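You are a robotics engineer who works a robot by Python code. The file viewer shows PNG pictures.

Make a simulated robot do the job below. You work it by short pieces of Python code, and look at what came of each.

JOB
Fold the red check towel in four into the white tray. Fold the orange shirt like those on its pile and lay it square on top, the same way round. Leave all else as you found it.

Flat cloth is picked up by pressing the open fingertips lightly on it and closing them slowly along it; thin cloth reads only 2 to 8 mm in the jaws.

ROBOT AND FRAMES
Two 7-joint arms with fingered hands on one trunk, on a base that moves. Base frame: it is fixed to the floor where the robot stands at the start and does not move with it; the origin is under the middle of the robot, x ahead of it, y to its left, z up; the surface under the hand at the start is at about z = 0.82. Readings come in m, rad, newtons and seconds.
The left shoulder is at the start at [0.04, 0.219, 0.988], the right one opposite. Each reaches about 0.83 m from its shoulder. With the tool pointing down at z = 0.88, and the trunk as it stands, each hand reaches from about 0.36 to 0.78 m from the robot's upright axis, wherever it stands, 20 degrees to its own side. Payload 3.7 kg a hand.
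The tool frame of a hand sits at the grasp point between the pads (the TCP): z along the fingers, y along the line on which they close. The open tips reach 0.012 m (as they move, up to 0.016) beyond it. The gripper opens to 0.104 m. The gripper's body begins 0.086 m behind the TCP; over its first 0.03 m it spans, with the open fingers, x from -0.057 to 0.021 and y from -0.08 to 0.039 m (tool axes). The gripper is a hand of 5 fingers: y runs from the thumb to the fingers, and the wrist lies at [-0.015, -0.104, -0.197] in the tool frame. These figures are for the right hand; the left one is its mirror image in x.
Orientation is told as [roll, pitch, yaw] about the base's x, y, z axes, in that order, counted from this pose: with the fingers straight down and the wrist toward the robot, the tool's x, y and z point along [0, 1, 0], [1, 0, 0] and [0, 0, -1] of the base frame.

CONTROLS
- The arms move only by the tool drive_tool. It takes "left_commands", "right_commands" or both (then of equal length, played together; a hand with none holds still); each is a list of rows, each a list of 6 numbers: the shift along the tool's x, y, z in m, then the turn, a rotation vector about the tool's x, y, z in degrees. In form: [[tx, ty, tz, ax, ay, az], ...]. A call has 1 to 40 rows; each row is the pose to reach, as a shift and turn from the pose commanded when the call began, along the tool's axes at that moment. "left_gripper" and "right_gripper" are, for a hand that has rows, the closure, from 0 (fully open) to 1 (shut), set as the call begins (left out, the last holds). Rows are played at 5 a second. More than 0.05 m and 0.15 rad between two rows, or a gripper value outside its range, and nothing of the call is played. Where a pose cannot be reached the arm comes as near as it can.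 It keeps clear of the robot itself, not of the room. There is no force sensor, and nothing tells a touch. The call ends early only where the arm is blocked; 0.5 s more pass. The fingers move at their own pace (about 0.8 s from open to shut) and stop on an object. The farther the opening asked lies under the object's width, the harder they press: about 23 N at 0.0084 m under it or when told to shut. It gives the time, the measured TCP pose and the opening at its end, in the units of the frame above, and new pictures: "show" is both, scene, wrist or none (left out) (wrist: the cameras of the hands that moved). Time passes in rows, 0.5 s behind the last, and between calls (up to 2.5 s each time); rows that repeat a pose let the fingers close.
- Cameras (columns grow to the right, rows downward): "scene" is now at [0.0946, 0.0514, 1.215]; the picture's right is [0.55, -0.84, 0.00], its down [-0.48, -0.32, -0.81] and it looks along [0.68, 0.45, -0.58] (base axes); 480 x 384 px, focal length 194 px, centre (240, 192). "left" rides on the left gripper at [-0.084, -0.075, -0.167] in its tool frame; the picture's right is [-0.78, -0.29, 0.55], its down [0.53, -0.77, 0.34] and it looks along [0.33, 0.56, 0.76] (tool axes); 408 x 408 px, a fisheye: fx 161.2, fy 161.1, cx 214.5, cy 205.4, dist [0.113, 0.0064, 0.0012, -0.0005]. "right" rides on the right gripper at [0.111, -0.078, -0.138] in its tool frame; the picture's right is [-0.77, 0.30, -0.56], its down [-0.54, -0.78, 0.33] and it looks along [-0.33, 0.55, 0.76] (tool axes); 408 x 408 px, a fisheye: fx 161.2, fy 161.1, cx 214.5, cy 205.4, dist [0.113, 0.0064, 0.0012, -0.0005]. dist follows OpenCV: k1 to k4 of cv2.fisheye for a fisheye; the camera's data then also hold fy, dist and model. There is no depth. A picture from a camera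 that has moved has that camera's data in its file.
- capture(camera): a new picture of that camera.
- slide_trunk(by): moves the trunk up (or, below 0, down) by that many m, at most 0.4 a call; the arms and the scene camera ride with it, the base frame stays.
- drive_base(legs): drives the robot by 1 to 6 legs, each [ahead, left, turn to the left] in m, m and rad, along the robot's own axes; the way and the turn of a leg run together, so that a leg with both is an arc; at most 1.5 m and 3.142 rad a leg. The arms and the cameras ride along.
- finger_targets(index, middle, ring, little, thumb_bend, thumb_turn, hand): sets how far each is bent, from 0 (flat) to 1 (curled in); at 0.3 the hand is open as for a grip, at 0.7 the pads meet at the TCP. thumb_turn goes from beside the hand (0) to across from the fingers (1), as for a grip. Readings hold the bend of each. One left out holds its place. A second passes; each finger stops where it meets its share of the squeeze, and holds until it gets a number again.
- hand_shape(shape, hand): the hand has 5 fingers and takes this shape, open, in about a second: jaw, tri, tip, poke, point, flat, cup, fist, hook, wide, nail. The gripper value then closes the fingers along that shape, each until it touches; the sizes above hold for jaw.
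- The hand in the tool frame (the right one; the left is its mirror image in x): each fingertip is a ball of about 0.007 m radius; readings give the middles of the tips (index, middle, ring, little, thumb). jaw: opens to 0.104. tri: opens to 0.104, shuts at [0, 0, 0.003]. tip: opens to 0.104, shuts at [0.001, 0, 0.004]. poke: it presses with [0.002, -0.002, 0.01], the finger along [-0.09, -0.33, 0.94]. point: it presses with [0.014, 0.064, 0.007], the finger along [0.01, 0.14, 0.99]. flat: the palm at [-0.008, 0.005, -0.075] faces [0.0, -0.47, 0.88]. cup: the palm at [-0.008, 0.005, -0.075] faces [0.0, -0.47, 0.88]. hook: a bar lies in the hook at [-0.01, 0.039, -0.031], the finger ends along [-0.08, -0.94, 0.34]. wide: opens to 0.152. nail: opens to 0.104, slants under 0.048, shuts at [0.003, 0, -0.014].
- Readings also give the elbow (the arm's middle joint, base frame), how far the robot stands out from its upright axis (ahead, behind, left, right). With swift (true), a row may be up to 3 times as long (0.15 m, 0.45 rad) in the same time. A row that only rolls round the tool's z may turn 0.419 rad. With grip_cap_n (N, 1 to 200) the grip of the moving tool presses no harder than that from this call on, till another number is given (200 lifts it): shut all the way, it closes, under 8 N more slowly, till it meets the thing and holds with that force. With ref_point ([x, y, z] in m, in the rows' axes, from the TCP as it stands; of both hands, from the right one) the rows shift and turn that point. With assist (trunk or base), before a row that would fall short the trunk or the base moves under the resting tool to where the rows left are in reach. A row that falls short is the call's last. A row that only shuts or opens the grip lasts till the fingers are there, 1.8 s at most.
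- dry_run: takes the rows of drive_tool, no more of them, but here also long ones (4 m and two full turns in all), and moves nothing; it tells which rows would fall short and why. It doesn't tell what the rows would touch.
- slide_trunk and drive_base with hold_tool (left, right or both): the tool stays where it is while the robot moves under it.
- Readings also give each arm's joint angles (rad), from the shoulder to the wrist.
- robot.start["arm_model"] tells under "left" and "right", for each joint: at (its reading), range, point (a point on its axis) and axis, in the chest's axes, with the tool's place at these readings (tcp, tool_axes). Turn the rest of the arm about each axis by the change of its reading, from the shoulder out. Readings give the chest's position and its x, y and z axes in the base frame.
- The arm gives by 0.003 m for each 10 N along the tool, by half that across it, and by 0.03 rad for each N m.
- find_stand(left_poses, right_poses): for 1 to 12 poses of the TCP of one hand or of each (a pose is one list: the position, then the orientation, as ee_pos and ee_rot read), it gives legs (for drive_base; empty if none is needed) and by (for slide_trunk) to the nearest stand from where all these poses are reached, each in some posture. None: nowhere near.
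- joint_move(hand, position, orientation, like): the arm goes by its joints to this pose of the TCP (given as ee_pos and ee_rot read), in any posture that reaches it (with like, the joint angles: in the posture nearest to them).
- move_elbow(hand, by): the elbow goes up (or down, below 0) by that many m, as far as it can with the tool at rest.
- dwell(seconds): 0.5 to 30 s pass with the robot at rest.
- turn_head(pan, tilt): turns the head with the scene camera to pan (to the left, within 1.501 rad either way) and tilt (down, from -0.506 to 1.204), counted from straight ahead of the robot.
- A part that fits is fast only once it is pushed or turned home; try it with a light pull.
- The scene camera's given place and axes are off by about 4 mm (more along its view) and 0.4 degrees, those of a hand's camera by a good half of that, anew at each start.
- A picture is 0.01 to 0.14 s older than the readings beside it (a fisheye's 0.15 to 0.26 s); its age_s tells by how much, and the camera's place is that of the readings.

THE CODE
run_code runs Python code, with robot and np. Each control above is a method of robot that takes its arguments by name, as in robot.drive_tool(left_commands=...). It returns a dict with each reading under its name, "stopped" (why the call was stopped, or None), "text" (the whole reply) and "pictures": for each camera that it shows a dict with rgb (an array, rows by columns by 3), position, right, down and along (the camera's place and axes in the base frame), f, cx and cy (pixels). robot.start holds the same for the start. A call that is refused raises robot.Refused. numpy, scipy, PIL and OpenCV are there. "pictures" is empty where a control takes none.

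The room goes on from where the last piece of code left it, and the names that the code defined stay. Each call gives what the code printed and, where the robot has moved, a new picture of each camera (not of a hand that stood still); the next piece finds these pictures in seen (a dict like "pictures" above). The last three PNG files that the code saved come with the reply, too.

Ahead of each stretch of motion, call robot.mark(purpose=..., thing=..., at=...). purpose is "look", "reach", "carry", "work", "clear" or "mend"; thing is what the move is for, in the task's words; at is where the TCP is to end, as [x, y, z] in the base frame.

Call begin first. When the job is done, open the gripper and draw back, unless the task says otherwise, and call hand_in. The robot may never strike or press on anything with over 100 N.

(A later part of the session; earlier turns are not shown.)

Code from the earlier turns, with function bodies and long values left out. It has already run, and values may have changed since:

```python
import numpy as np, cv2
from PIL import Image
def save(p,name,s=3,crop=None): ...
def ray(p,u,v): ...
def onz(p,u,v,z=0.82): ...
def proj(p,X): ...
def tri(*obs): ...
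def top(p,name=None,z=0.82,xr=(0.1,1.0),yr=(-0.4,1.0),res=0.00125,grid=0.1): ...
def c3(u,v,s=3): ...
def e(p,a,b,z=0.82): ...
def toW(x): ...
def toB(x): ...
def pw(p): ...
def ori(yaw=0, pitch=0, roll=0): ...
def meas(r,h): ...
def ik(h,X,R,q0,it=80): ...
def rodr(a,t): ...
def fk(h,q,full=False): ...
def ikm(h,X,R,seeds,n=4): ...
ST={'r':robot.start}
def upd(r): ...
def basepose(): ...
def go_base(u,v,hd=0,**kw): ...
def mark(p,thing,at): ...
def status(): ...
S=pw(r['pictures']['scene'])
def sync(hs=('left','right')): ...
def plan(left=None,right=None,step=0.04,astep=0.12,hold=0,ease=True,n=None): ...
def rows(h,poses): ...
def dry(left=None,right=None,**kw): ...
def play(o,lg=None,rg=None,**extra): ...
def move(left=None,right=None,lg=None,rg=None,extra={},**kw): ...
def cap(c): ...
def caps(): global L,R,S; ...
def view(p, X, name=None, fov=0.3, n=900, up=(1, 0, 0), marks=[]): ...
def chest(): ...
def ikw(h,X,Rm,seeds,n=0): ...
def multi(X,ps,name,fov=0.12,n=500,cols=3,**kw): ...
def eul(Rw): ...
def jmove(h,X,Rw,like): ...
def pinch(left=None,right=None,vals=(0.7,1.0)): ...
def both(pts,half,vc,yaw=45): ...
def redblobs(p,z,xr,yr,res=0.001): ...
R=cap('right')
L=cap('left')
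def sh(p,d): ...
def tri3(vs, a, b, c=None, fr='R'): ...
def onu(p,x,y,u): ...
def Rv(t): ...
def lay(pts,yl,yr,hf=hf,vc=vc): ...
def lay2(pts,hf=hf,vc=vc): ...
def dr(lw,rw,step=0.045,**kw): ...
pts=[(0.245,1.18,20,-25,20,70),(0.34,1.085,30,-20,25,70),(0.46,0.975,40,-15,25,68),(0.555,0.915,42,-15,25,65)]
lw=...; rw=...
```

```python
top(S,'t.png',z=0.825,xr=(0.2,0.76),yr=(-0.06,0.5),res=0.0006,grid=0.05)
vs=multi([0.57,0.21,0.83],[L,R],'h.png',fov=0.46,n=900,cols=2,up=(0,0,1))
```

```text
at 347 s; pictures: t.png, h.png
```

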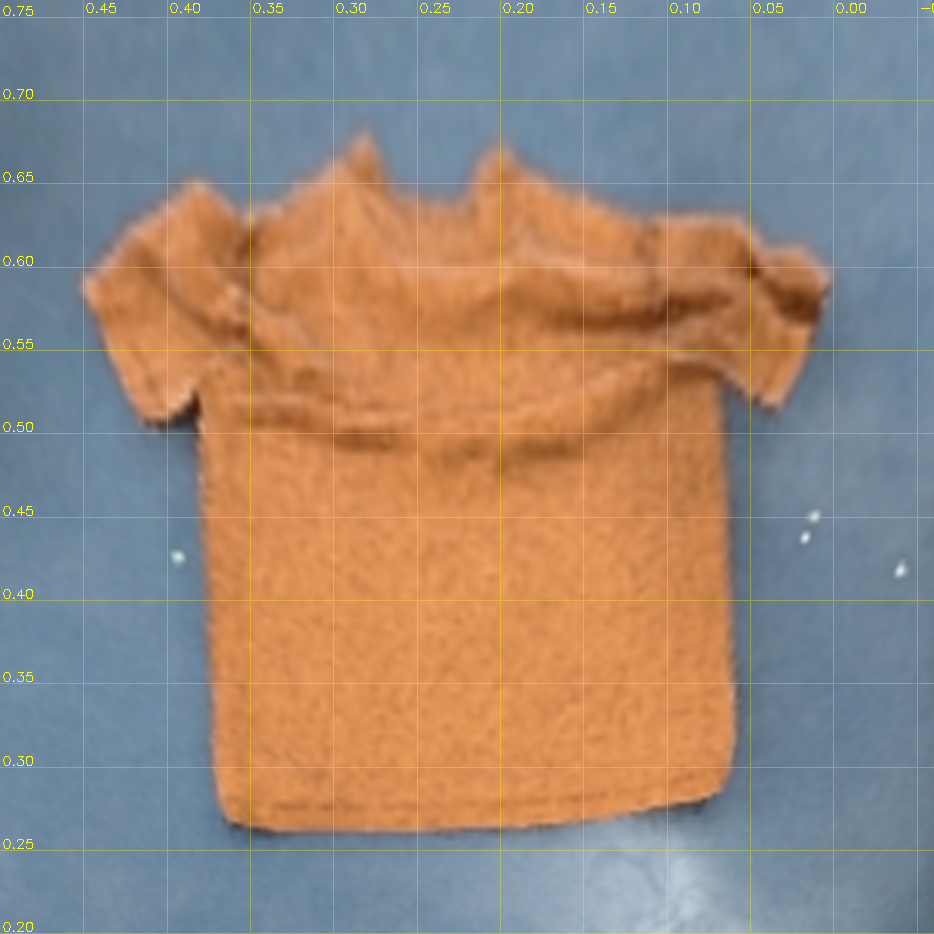

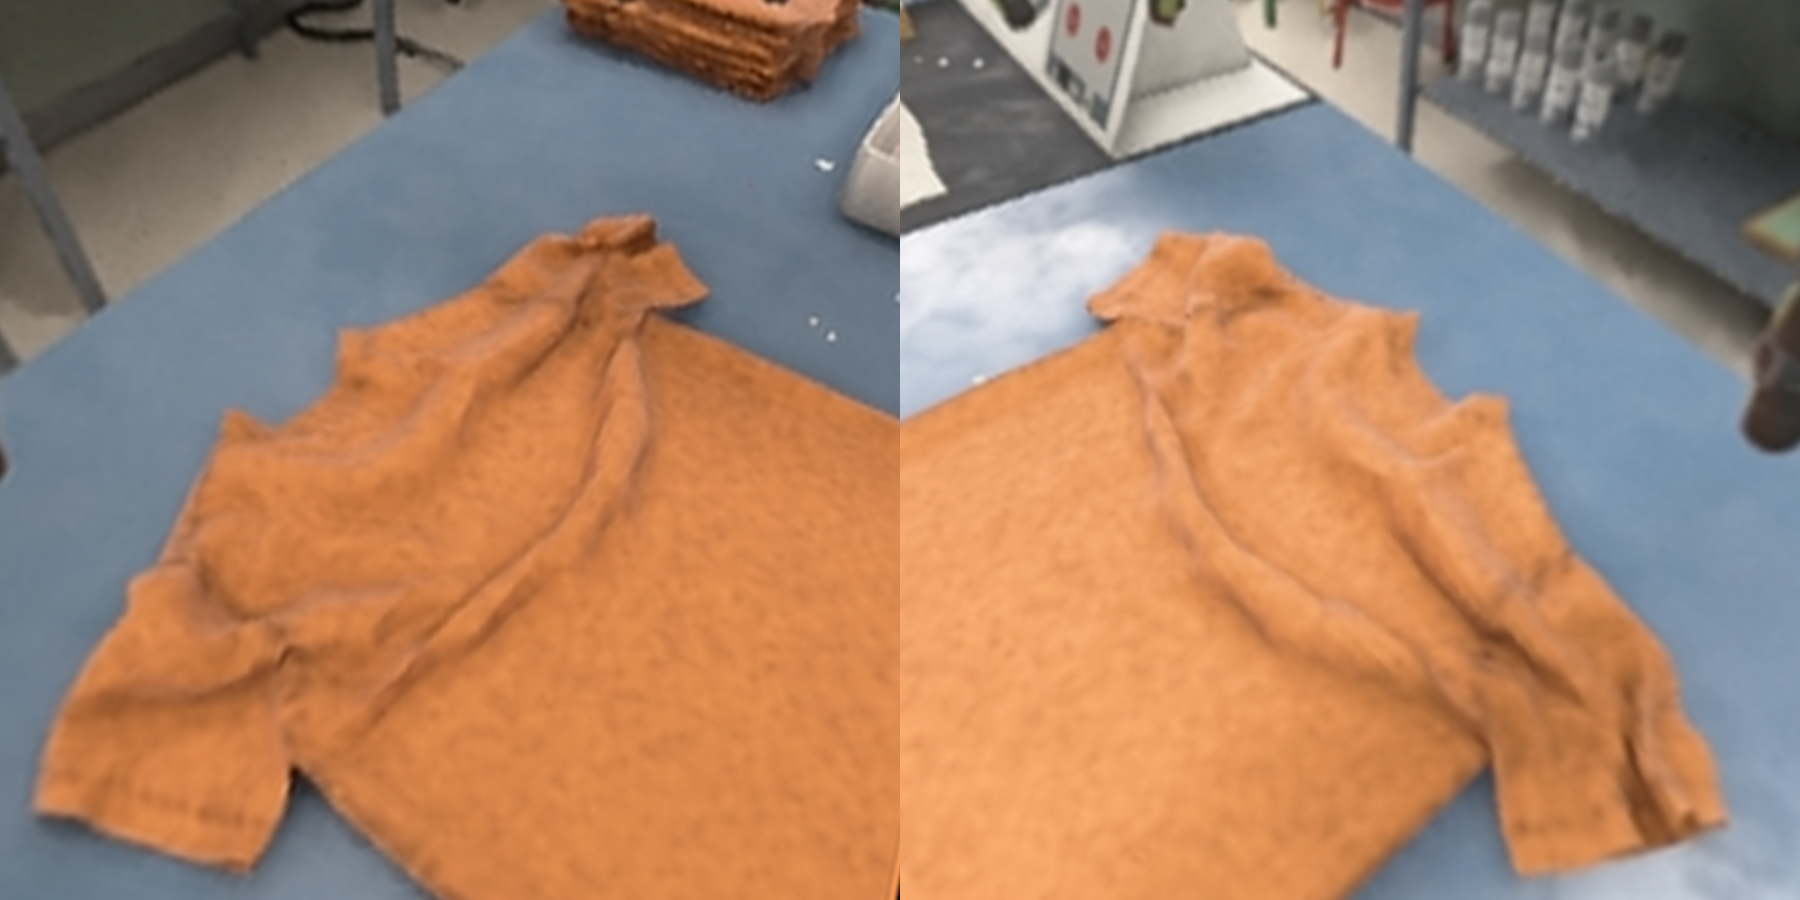

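```python
def sidefold(sg,Ph,Ps,xh,xs,ys=63,off=(0,0,0),ph=40,ps=-12):
    # sg=+1: left side (left hand sleeve, right hand hem); Ph,Ps pinch points; xh,xs end points
    off=np.array(off,float); near=[];far=[]
    for f,hh,hs in ((0,0,0),(0.12,0.026,0.045),(0.45,0.045,0.085),(0.8,0.042,0.07),(1.0,0.024,0.035)):
        a=np.array(Ph)*(1-f)+np.array(xh)*f; a[2]=Ph[2]+hh
        b=np.array(Ps)*(1-f)+np.array(xs)*f; b[2]=Ps[2]+hs
        near.append((a+off,ori(sg*88,ph*f))); far.append((b+off,ori(-sg*(ys+(90-ys)*f),ps*f)))
    return (far,near) if sg>0 else (near,far)
for db in ((0.0,0.0),(0.04,0.025),(0.06,0.025)):
    off=(-db[0],-db[1],0)
    lw,rw=sidefold(1,[0.29,0.345,0.83],[0.572,0.41,0.832],[0.29,0.26,0.85],[0.572,0.20,0.86],off=off)
    lw=[(lw[0][0]+[0,0,0.08],lw[0][1])]+lw; rw=[(rw[0][0]+[0,0,0.08],rw[0][1])]+rw
    print(db); dr(lw,rw)
```

```text
(0.0, 0.0)
28 left hand would fall short: row 23, 24, 25, 26, 27, 28 (row 23: the arm is stretched; short by 0.018 m and 0.052 rad; no clear posture reaches the last pose from here; it does with the base 0.1 m ahead and 0.0 to the left; it does with the tool turned by [0.157, -0.489, -0.105] rad about the base axes; with assist the robot looks for a place from which the rows are in reach)

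(0.04, 0.025)
28 left hand would fall short: row 27, 28 (row 27: the arm is stretched; short by 0.009 m and 0.017 rad; no clear posture reaches the last pose from here; it does with the base 0.1 m ahead and 0.0 to the left; it does with the tool turned by [0.157, -0.489, -0.105] rad about the base axes; with assist the robot looks for a place from which the rows are in reach)

(0.06, 0.025)
29 every row is in reach
at 347 s; pictures: scene
```

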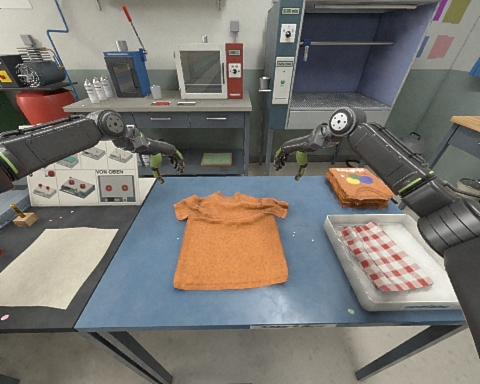

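```python
mark('reach','orange shirt',[0.572,0.42,0.832])
go_base(-0.028,0.215,0); sync()
lw=[([0.60,0.43,0.95],ori(-52,2)),([0.572,0.425,0.895],ori(-66))]
rw=[([0.45,0.19,0.97],ori(66,2)),([0.292,0.345,0.895],ori(88))]
if dr(lw,rw):
    move(lw,rw,lg=0.72,rg=0.72)
    caps()
    a=top(L,z=0.826,xr=(0.46,0.68),yr=(0.30,0.52),res=0.0003,grid=0.02)
    b=top(R,z=0.826,xr=(0.20,0.42),yr=(0.24,0.46),res=0.0003,grid=0.02)
    Image.fromarray(np.hstack([a,b])).save('t.png')
    status(); print(ST['r']['left_fingertips'],ST['r']['right_fingertips'])
```

```text
base [-0.028  0.221 -0.001]
12 every row is in reach

  left at [0.5722 0.4249 0.8951] err mm [ 0.2 -0.1  0.1] deg [-0.2 -0.2  0.1] open 0.0292
  right at [0.2919 0.3458 0.8949] err mm [-0.1  0.8 -0.1] deg [0.  0.1 0.1] open 0.0308
left [0.5722 0.4249 0.8951] yaw -65.9 pitch 0.2 roll 0.1 open 0.0292 q [ 1.66  0.71 -1.78  1.16  2.18 -1.   -0.89] elb [0.27 0.63 1.13]
right [0.2919 0.3458 0.8949] yaw 88.1 pitch -0.0 roll 0.1 open 0.0308 q [ 1.26  0.2  -1.32  1.96  1.25 -1.21  0.15] elb [ 0.31 -0.04  1.02]
chest [-0.024  0.221  1.107] t 352.0
[[-0.0065, 0.0218, 0.0046], [0.0104, 0.021, 0.0045], [0.027, 0.022, 0.0008], [0.0433, 0.0237, -0.0123], [-0.0006, -0.0216, 0.0022]] [[0.0067, 0.0212, 0.0035], [-0.0111, 0.0218, 0.0032], [-0.0276, 0.0222, -0.0002], [-0.0433, 0.0242, -0.0118], [-0.0001, -0.0221, 0.0029]]
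at 352 s; pictures: scene, right, left, t.png
```

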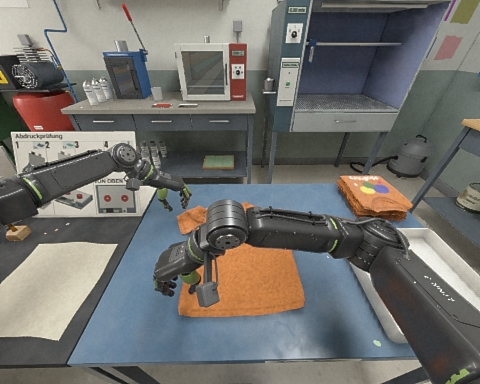

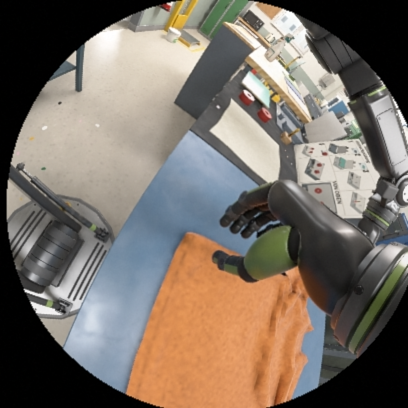

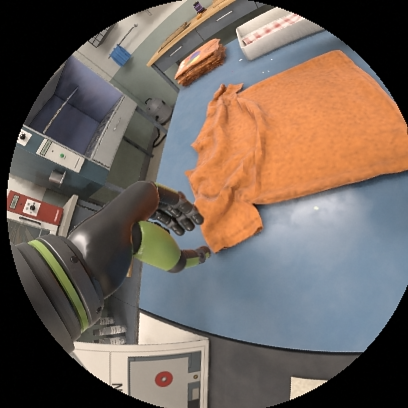

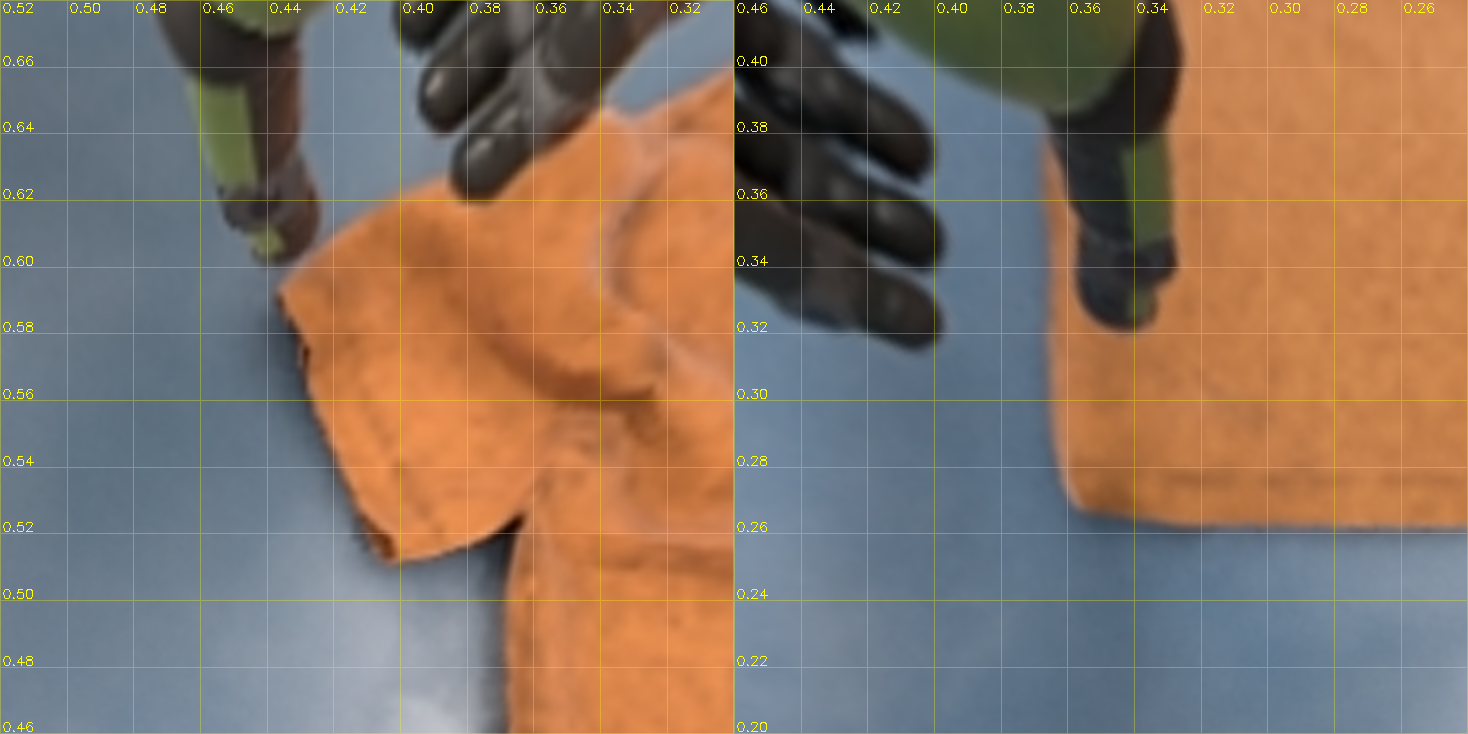

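```python
nL=np.array([0.39,-0.92,0]); nR=np.array([0,-1.0,0])
GL=np.array([0.574,0.420,0.8335]); GR=np.array([0.288,0.358,0.8285])
RL=ori(-67,7); RR=ori(88,-5)
move([(GL+[0,0,0.02],RL),(GL,RL)],[(GR+[0,0,0.02],RR),(GR,RR)],step=0.03)
caps()
Image.fromarray(np.hstack([view(L,GL,fov=0.1,n=600,up=(0,0,1))['rgb'],view(R,GR,fov=0.1,n=600,up=(0,0,1))['rgb']])).save('a.png')
move([GL+nL*0.005],[GR+nR*0.005],lg=0.86,rg=0.86,n=1)
move([GL+nL*0.010],[GR+nR*0.010],lg=1,rg=1,n=2)
caps()
Image.fromarray(np.hstack([view(L,GL,fov=0.1,n=600,up=(0,0,1))['rgb'],view(R,GR,fov=0.1,n=600,up=(0,0,1))['rgb']])).save('b.png')
```

```text
left at [0.5747 0.4199 0.8374] err mm [ 0.7 -0.1  3.9] deg [-0.1 -0.1 -0.1] open 0.0298
  right at [0.2875 0.3591 0.8296] err mm [-0.5  1.1  1.1] deg [0.2 0.2 0.2] open 0.0308
  left at [0.5766 0.4156 0.8366] err mm [0.6 0.2 3.1] deg [ 0.2 -0.1 -0.2] open 0.018
  right at [0.2872 0.3535 0.8281] err mm [-0.8  0.5 -0.4] deg [0.1 0.2 0.2] open 0.0158
  left at [0.5779 0.4106 0.8346] err mm [-0.  -0.2  1.1] deg [-0.1 -0.  -0.2] open 0.0058
  right at [0.2876 0.3484 0.8292] err mm [-0.4  0.4  0.7] deg [0.1 0.2 0.1] open 0.0062
at 355 s; pictures: scene, right, left, a.png, b.png
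```

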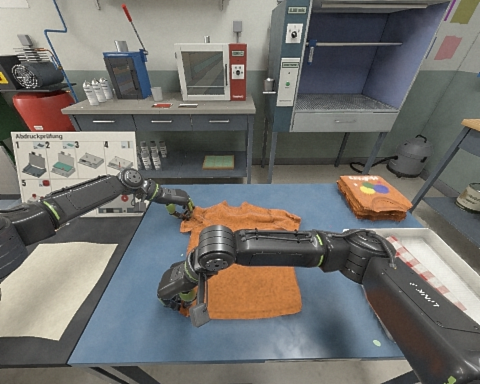

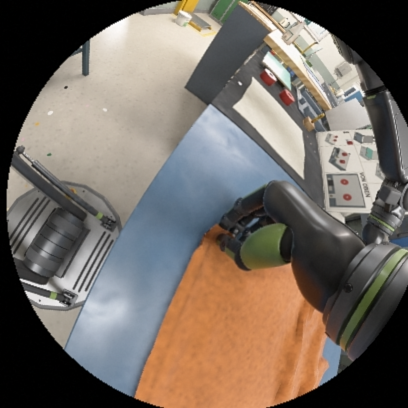

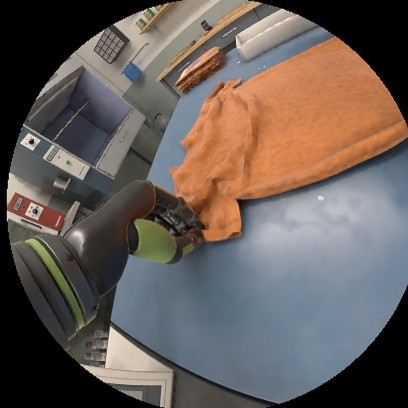

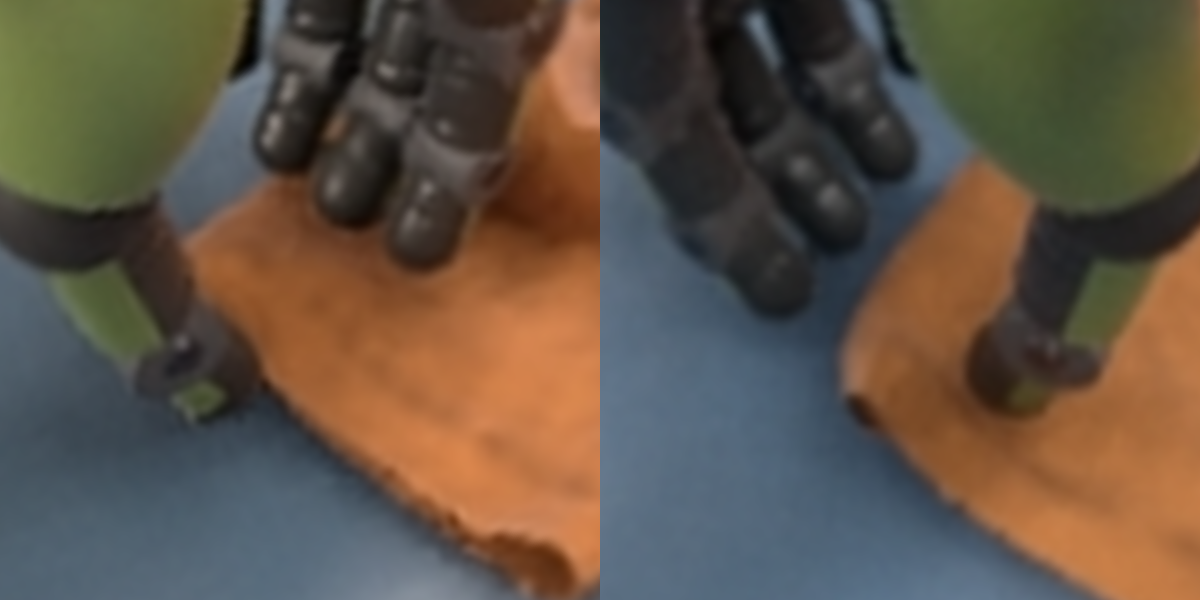

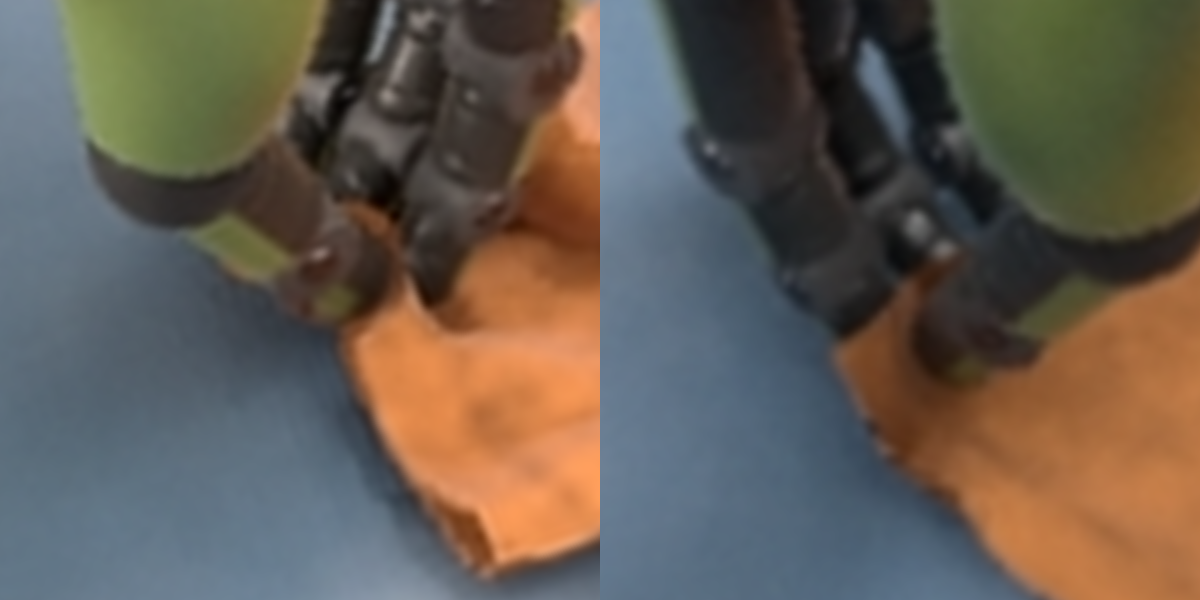

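```python
mark('work','orange shirt',[0.588,0.22,0.86])
lw=[([0.580,0.400,0.868],ori(-70,6)),([0.585,0.355,0.915],ori(-80,3)),([0.588,0.295,0.928],ori(-90,0))]
rw=[([0.287,0.342,0.848],ori(88,0)),([0.286,0.320,0.872],ori(88,12)),([0.285,0.292,0.878],ori(88,26))]
lw2=[([0.588,0.25,0.905],ori(-97,-3)),([0.588,0.222,0.865],ori(-102,-5))]
rw2=[([0.286,0.272,0.868],ori(88,38)),([0.287,0.26,0.853],ori(88,45))]
dr(lw+lw2,rw+rw2)
move(lw,rw,step=0.02,astep=0.09)
caps()
multi([0.43,0.30,0.85],[L,R,S],'h.png',fov=0.45,n=600,cols=3,up=(0,0,1));
```

```text
9 left hand would fall short: row 8, 9 (row 8: the arm is stretched; short by 0.01 m and 0.017 rad; no clear posture reaches the last pose from here; it does with the base 0.1 m ahead and 0.0 to the left; it does with the tool turned by [0.401, -0.332, -0.035] rad about the base axes; with assist the robot looks for a place from which the rows are in reach)

  left at [0.5889 0.295  0.9274] err mm [ 0.9  0.  -0.6] deg [-0.2 -0.   0.1] open 0.002
  right at [0.285  0.2915 0.8776] err mm [-0.  -0.5 -0.4] deg [-0.1  0.2 -0. ] open 0.0008
at 358 s; pictures: scene, right, left, h.png
```

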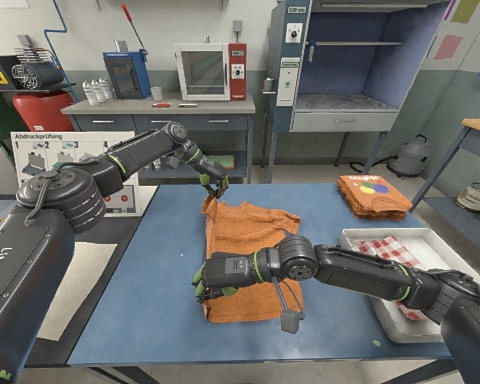

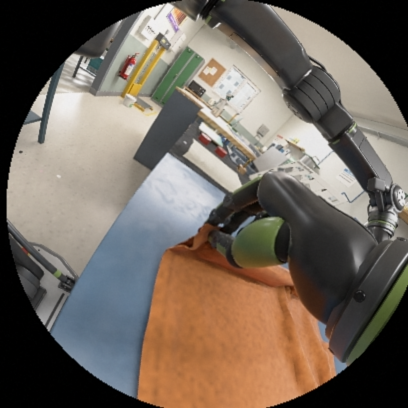

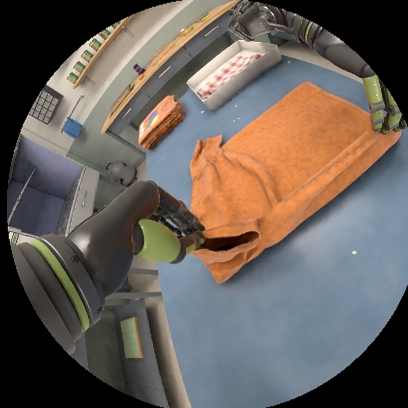

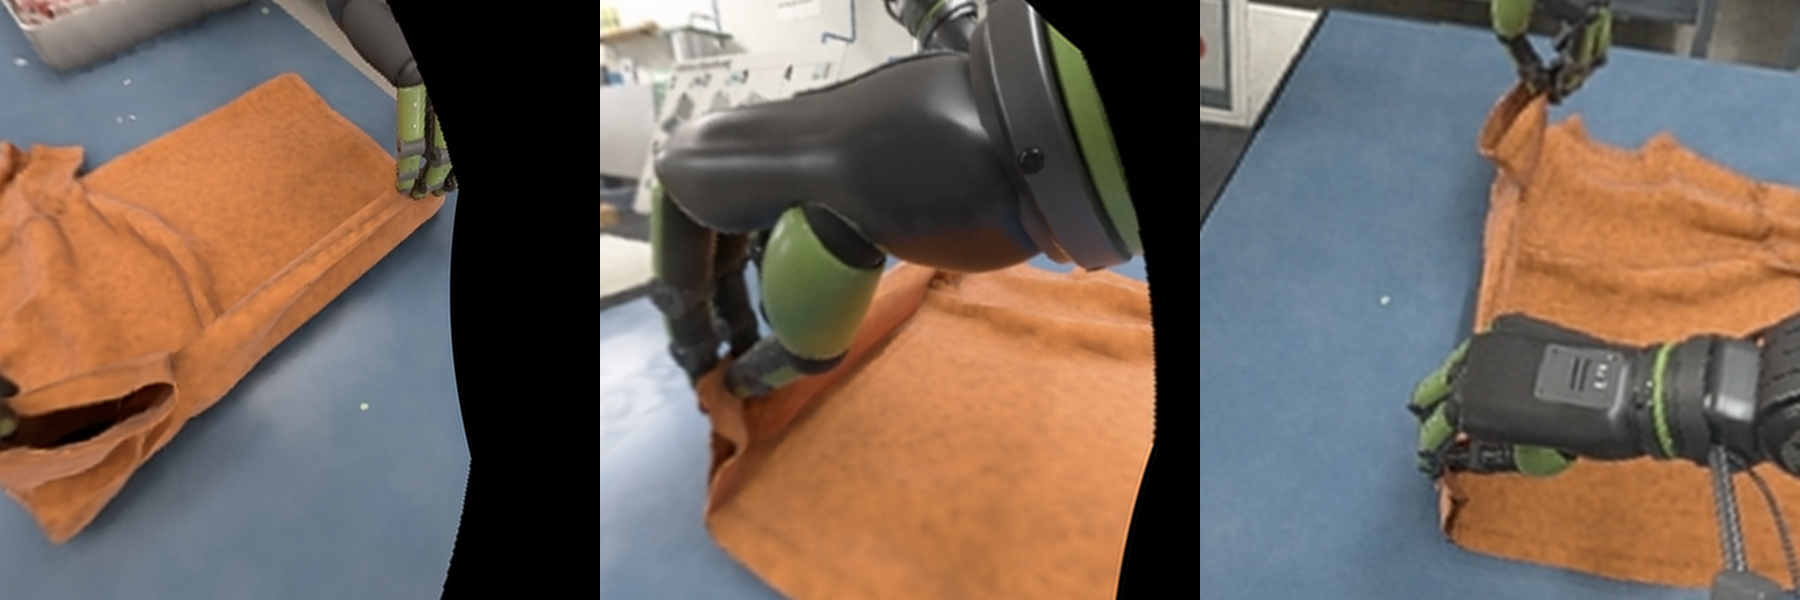

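```python
lw2=[([0.586,0.25,0.908],ori(-93,0)),([0.585,0.218,0.868],ori(-95,0))]
rw2=[([0.286,0.272,0.868],ori(88,38)),([0.287,0.258,0.853],ori(88,45))]
if dr(lw2,rw2):
    move(lw2,rw2,step=0.02,astep=0.09)
    caps()
    multi([0.43,0.28,0.85],[L,R,S],'h.png',fov=0.45,n=600,cols=3,up=(0,0,1))
    ims=[top(p,z=0.832,xr=(0.2,0.72),yr=(0.0,0.45),res=0.0007,grid=0.05) for p in (L,S)]
    Image.fromarray(np.hstack(ims)).save('t.png')
```

```text
5 every row is in reach

  left at [0.5858 0.2175 0.8674] err mm [ 0.8 -0.5 -0.6] deg [-0.  -0.2  0. ] open 0.0
  right at [0.2884 0.2571 0.8537] err mm [ 1.4 -0.9  0.7] deg [ 0.  -0.1 -0.2] open 0.0008
at 360 s; pictures: scene, right, left, h.png, t.png
```

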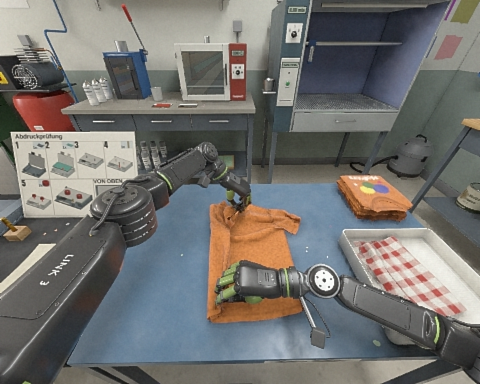

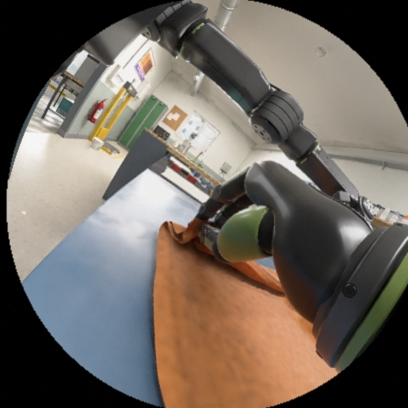

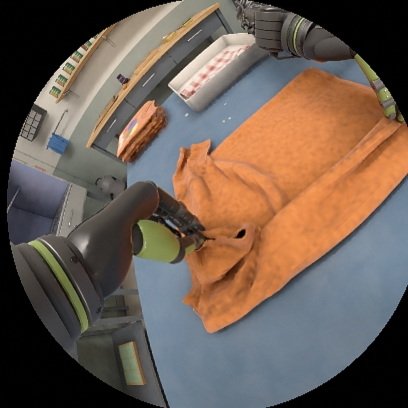

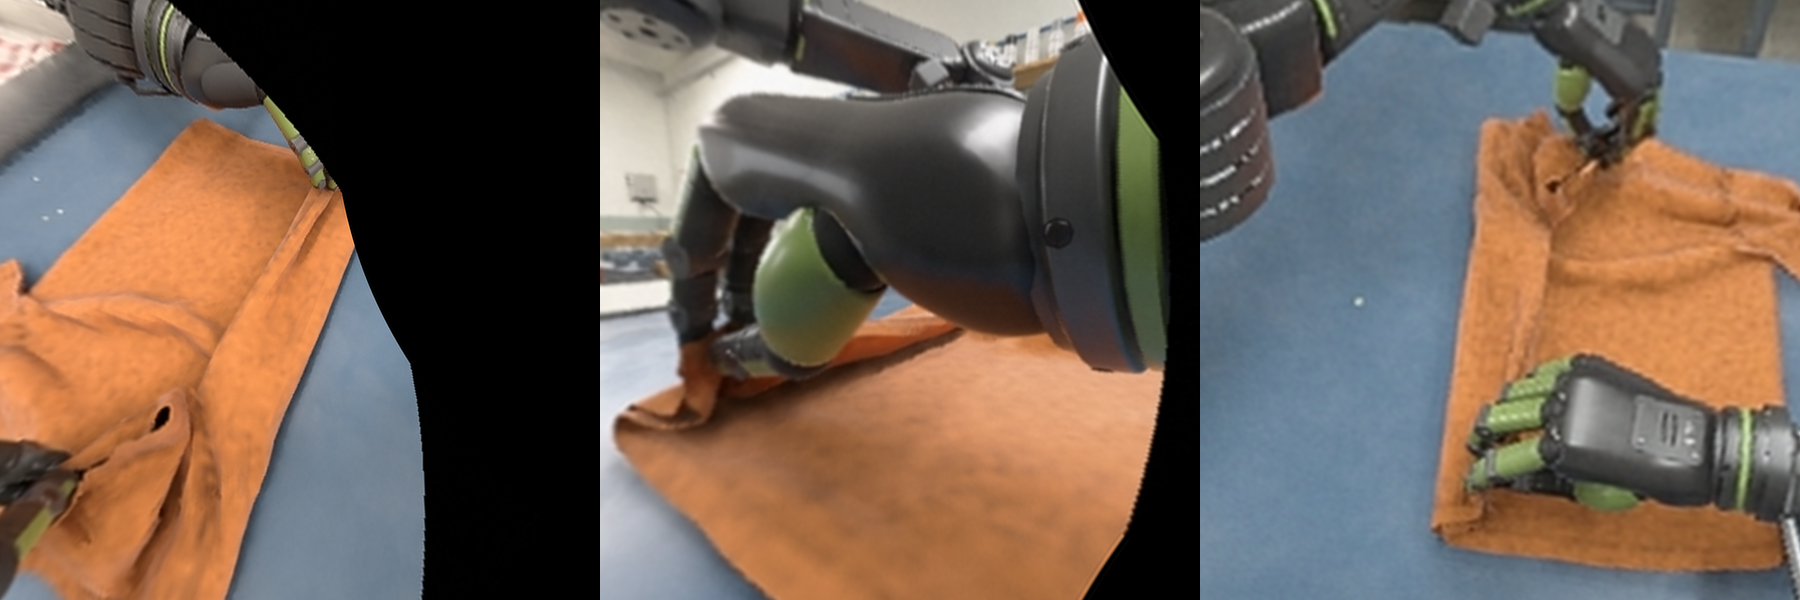

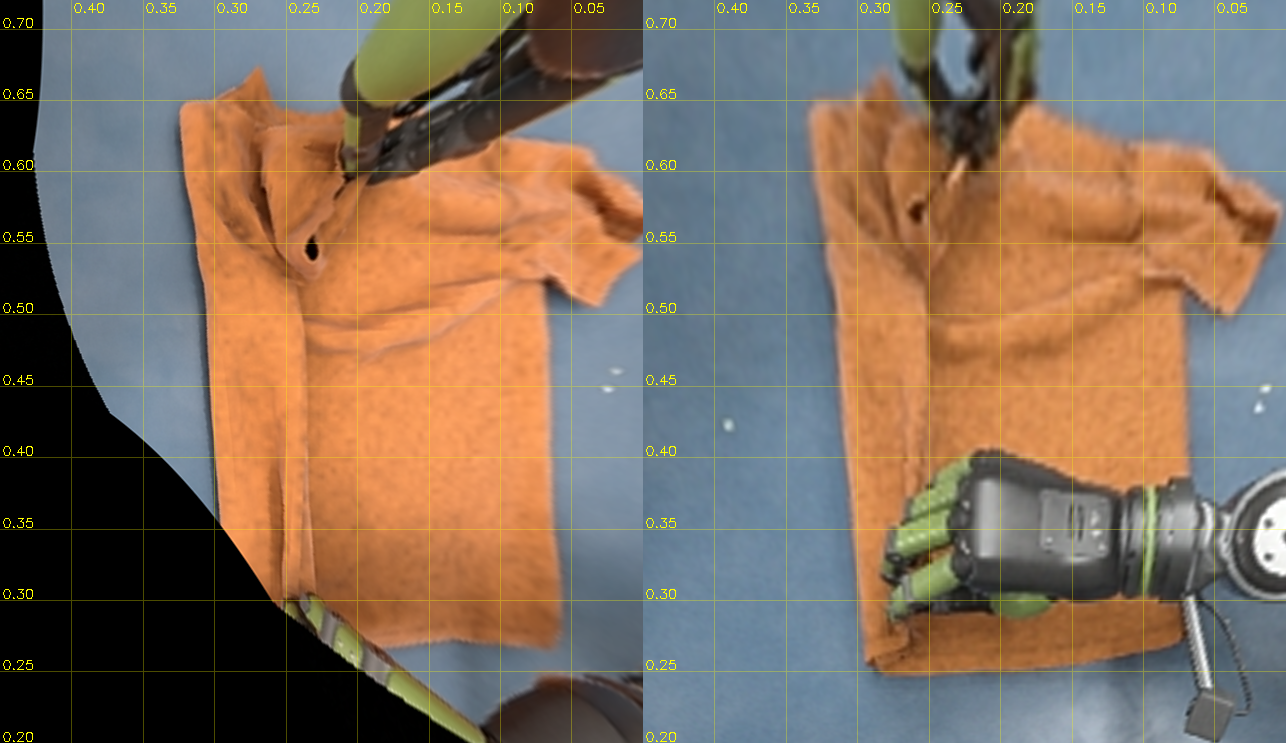

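```python
lw2=[([0.583,0.20,0.878],ori(-92,2)),([0.580,0.178,0.862],ori(-92,4))]
rw2=[([0.287,0.262,0.856],ori(88,45)),([0.287,0.264,0.850],ori(88,45))]
if dr(lw2,rw2):
    move(lw2,rw2,step=0.015,astep=0.09)
    caps()
    multi([0.43,0.28,0.85],[L,R,S],'h.png',fov=0.45,n=600,cols=3,up=(0,0,1))
    ims=[top(p,z=0.832,xr=(0.2,0.72),yr=(0.0,0.45),res=0.0007,grid=0.05) for p in (L,S)]
    Image.fromarray(np.hstack(ims)).save('t.png')
```

```text
3 every row is in reach

  left at [0.5806 0.1778 0.8616] err mm [ 0.6 -0.2 -0.4] deg [ 0.1 -0.1 -0. ] open 0.0
  right at [0.2888 0.2624 0.8512] err mm [ 1.8 -1.6  1.2] deg [-0.1 -0.3 -0.3] open 0.001
at 362 s; pictures: scene, right, left, h.png, t.png
```

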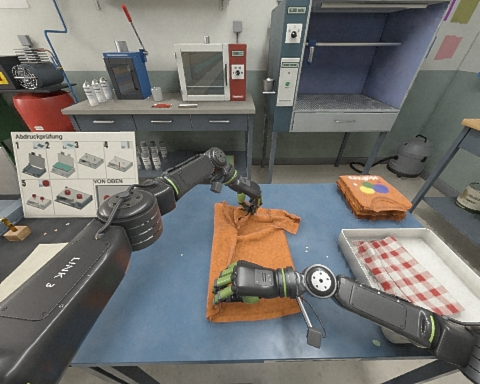

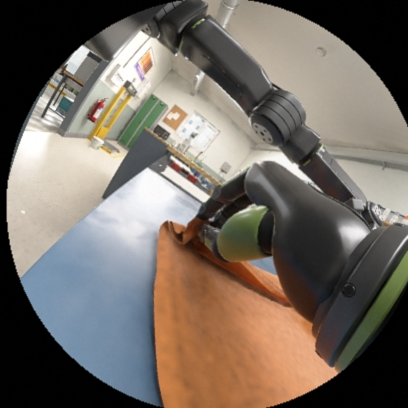

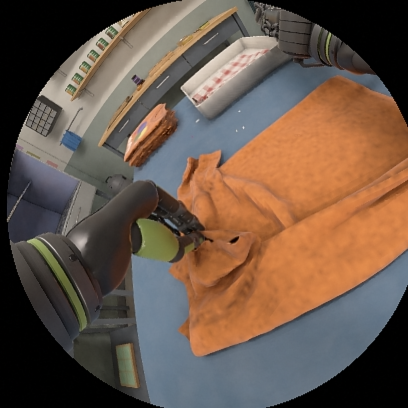

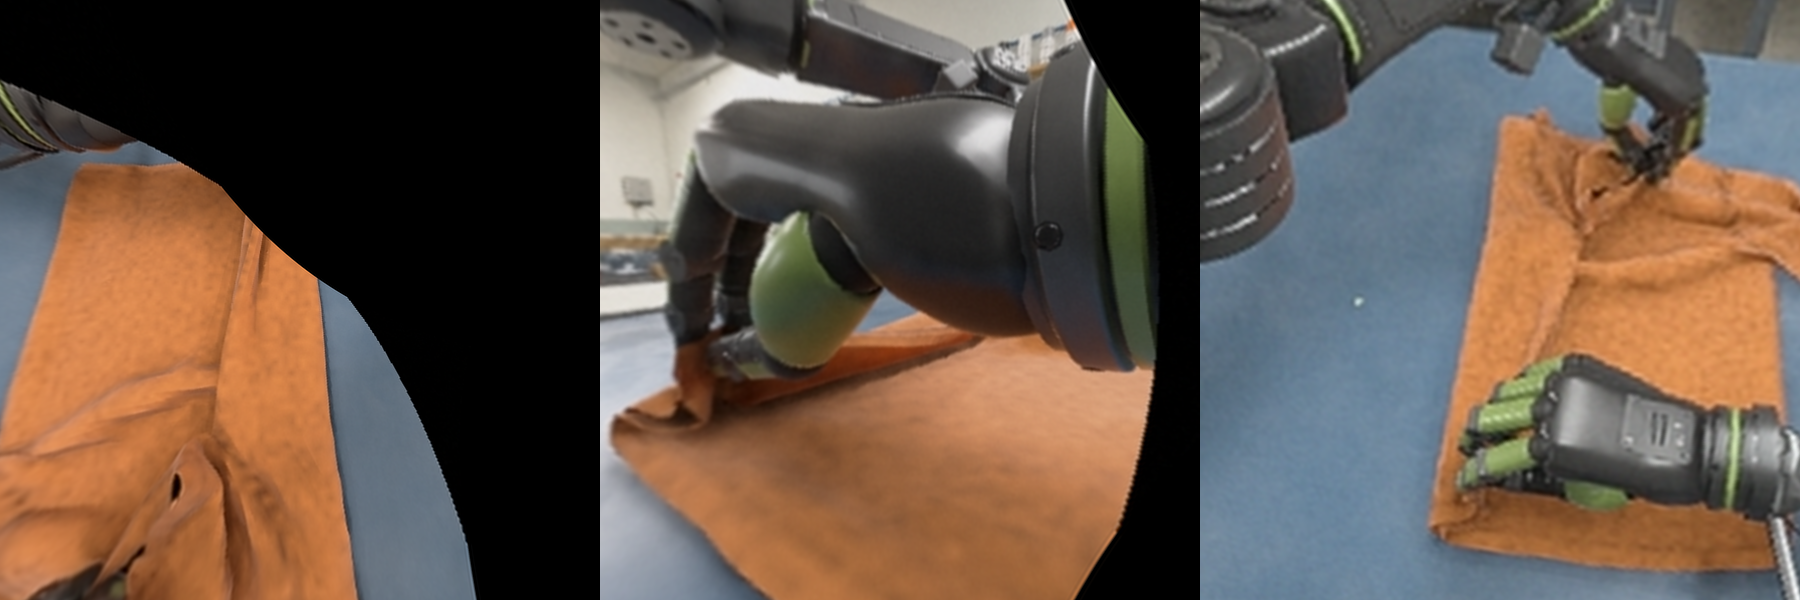

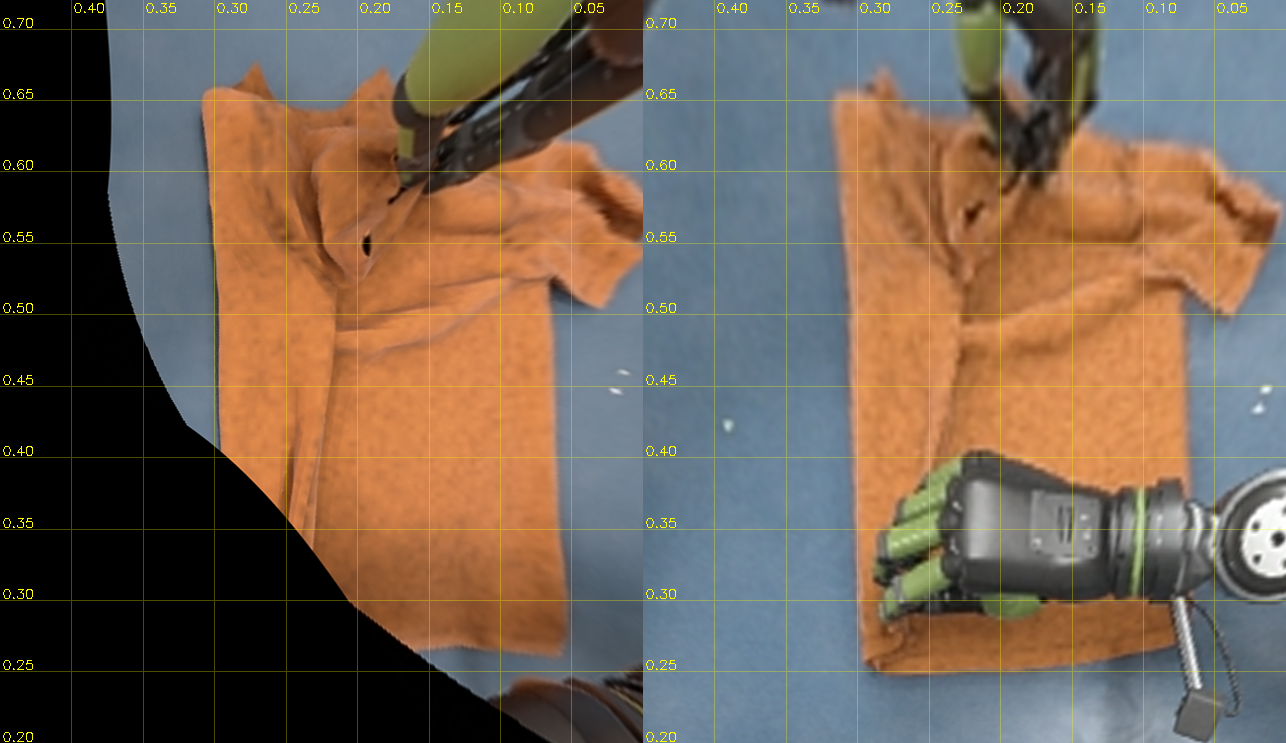

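```python
mark('clear','orange shirt',[0.58,0.15,0.92])
move([([0.580,0.172,0.866],ori(-92,4))],[([0.287,0.258,0.854],ori(88,43))],lg=0.7,rg=0.7,n=2)
caps()
multi([0.43,0.28,0.85],[L,R,S],'h.png',fov=0.45,n=600,cols=3,up=(0,0,1))
Image.fromarray(np.hstack([view(L,[0.58,0.19,0.85],fov=0.16,n=700,up=(0,0,1))['rgb'],view(R,[0.28,0.26,0.84],fov=0.12,n=700,up=(0,0,1))['rgb']])).save('b.png')
```

```text
left at [0.5809 0.1713 0.8657] err mm [ 0.9 -0.7 -0.3] deg [ 0.2 -0.1  0.1] open 0.032
  right at [0.2872 0.258  0.8539] err mm [ 0.2 -0.  -0.1] deg [0.3 0.1 0.1] open 0.0318
at 363 s; pictures: scene, right, left, h.png, b.png
```

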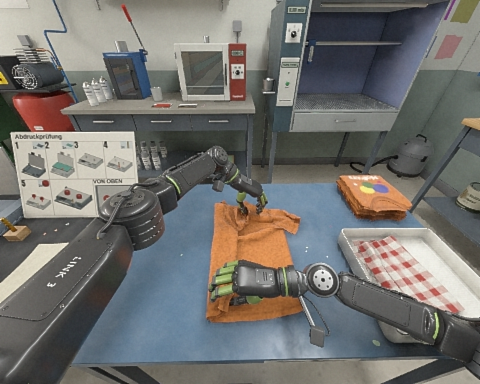

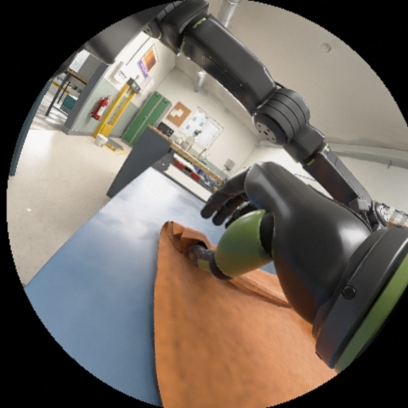

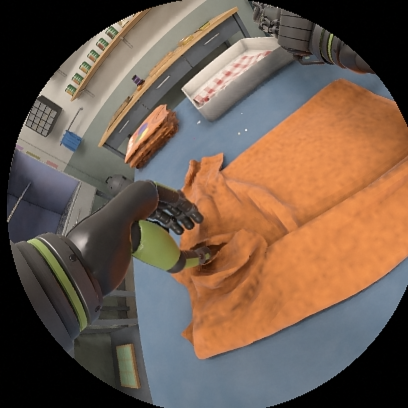

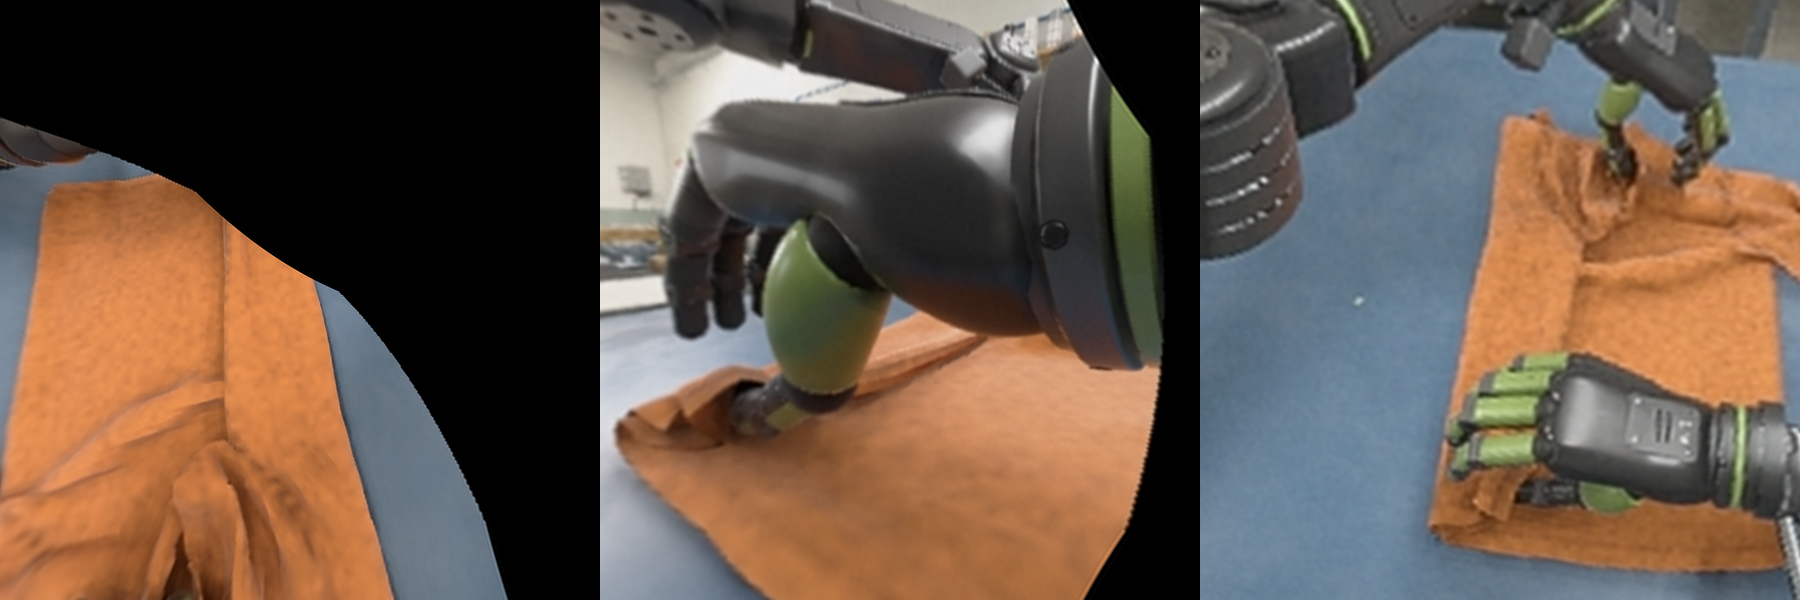

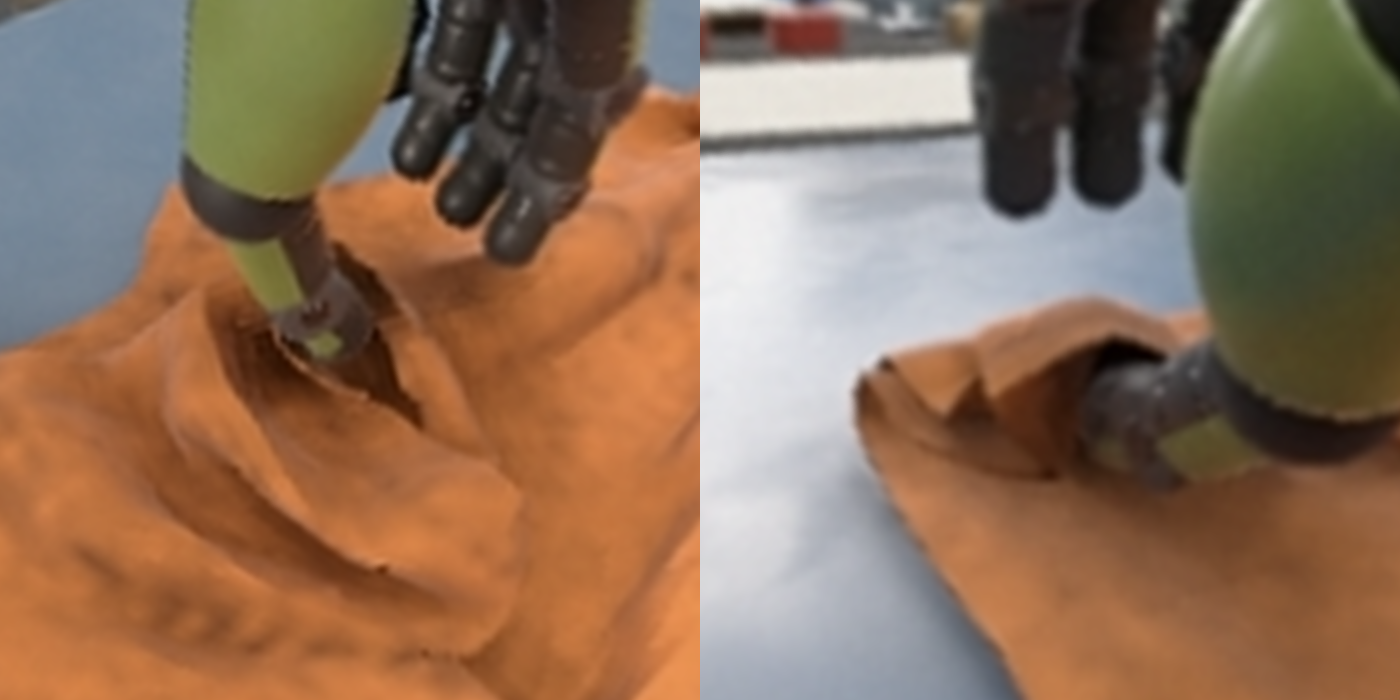

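```python
rw=[([0.287,0.225,0.858],ori(88,40)),([0.30,0.15,0.91],ori(84,25)),([0.45,0.02,0.94],ori(72,8)),([0.555,0.0,0.915],ori(66,0))]
mark('reach','orange shirt',[0.555,0.02,0.83])
if dr(None,rw):
    move(None,rw,step=0.035)
    caps()
    vs=multi([0.57,0.21,0.85],[L,R,S],'h.png',fov=0.16,n=600,cols=3,up=(0,0,1))
    ims=[top(p,z=0.832,xr=(0.2,0.72),yr=(-0.05,0.40),res=0.0007,grid=0.05) for p in (R,S)]
    Image.fromarray(np.hstack(ims)).save('t.png')
```

```text
12 every row is in reach

  right at [5.546e-01 2.000e-04 9.147e-01] err mm [-0.4  0.2 -0.3] deg [-0.   0.1 -0.2] open 0.0318
at 367 s; pictures: scene, right, h.png, t.png
```

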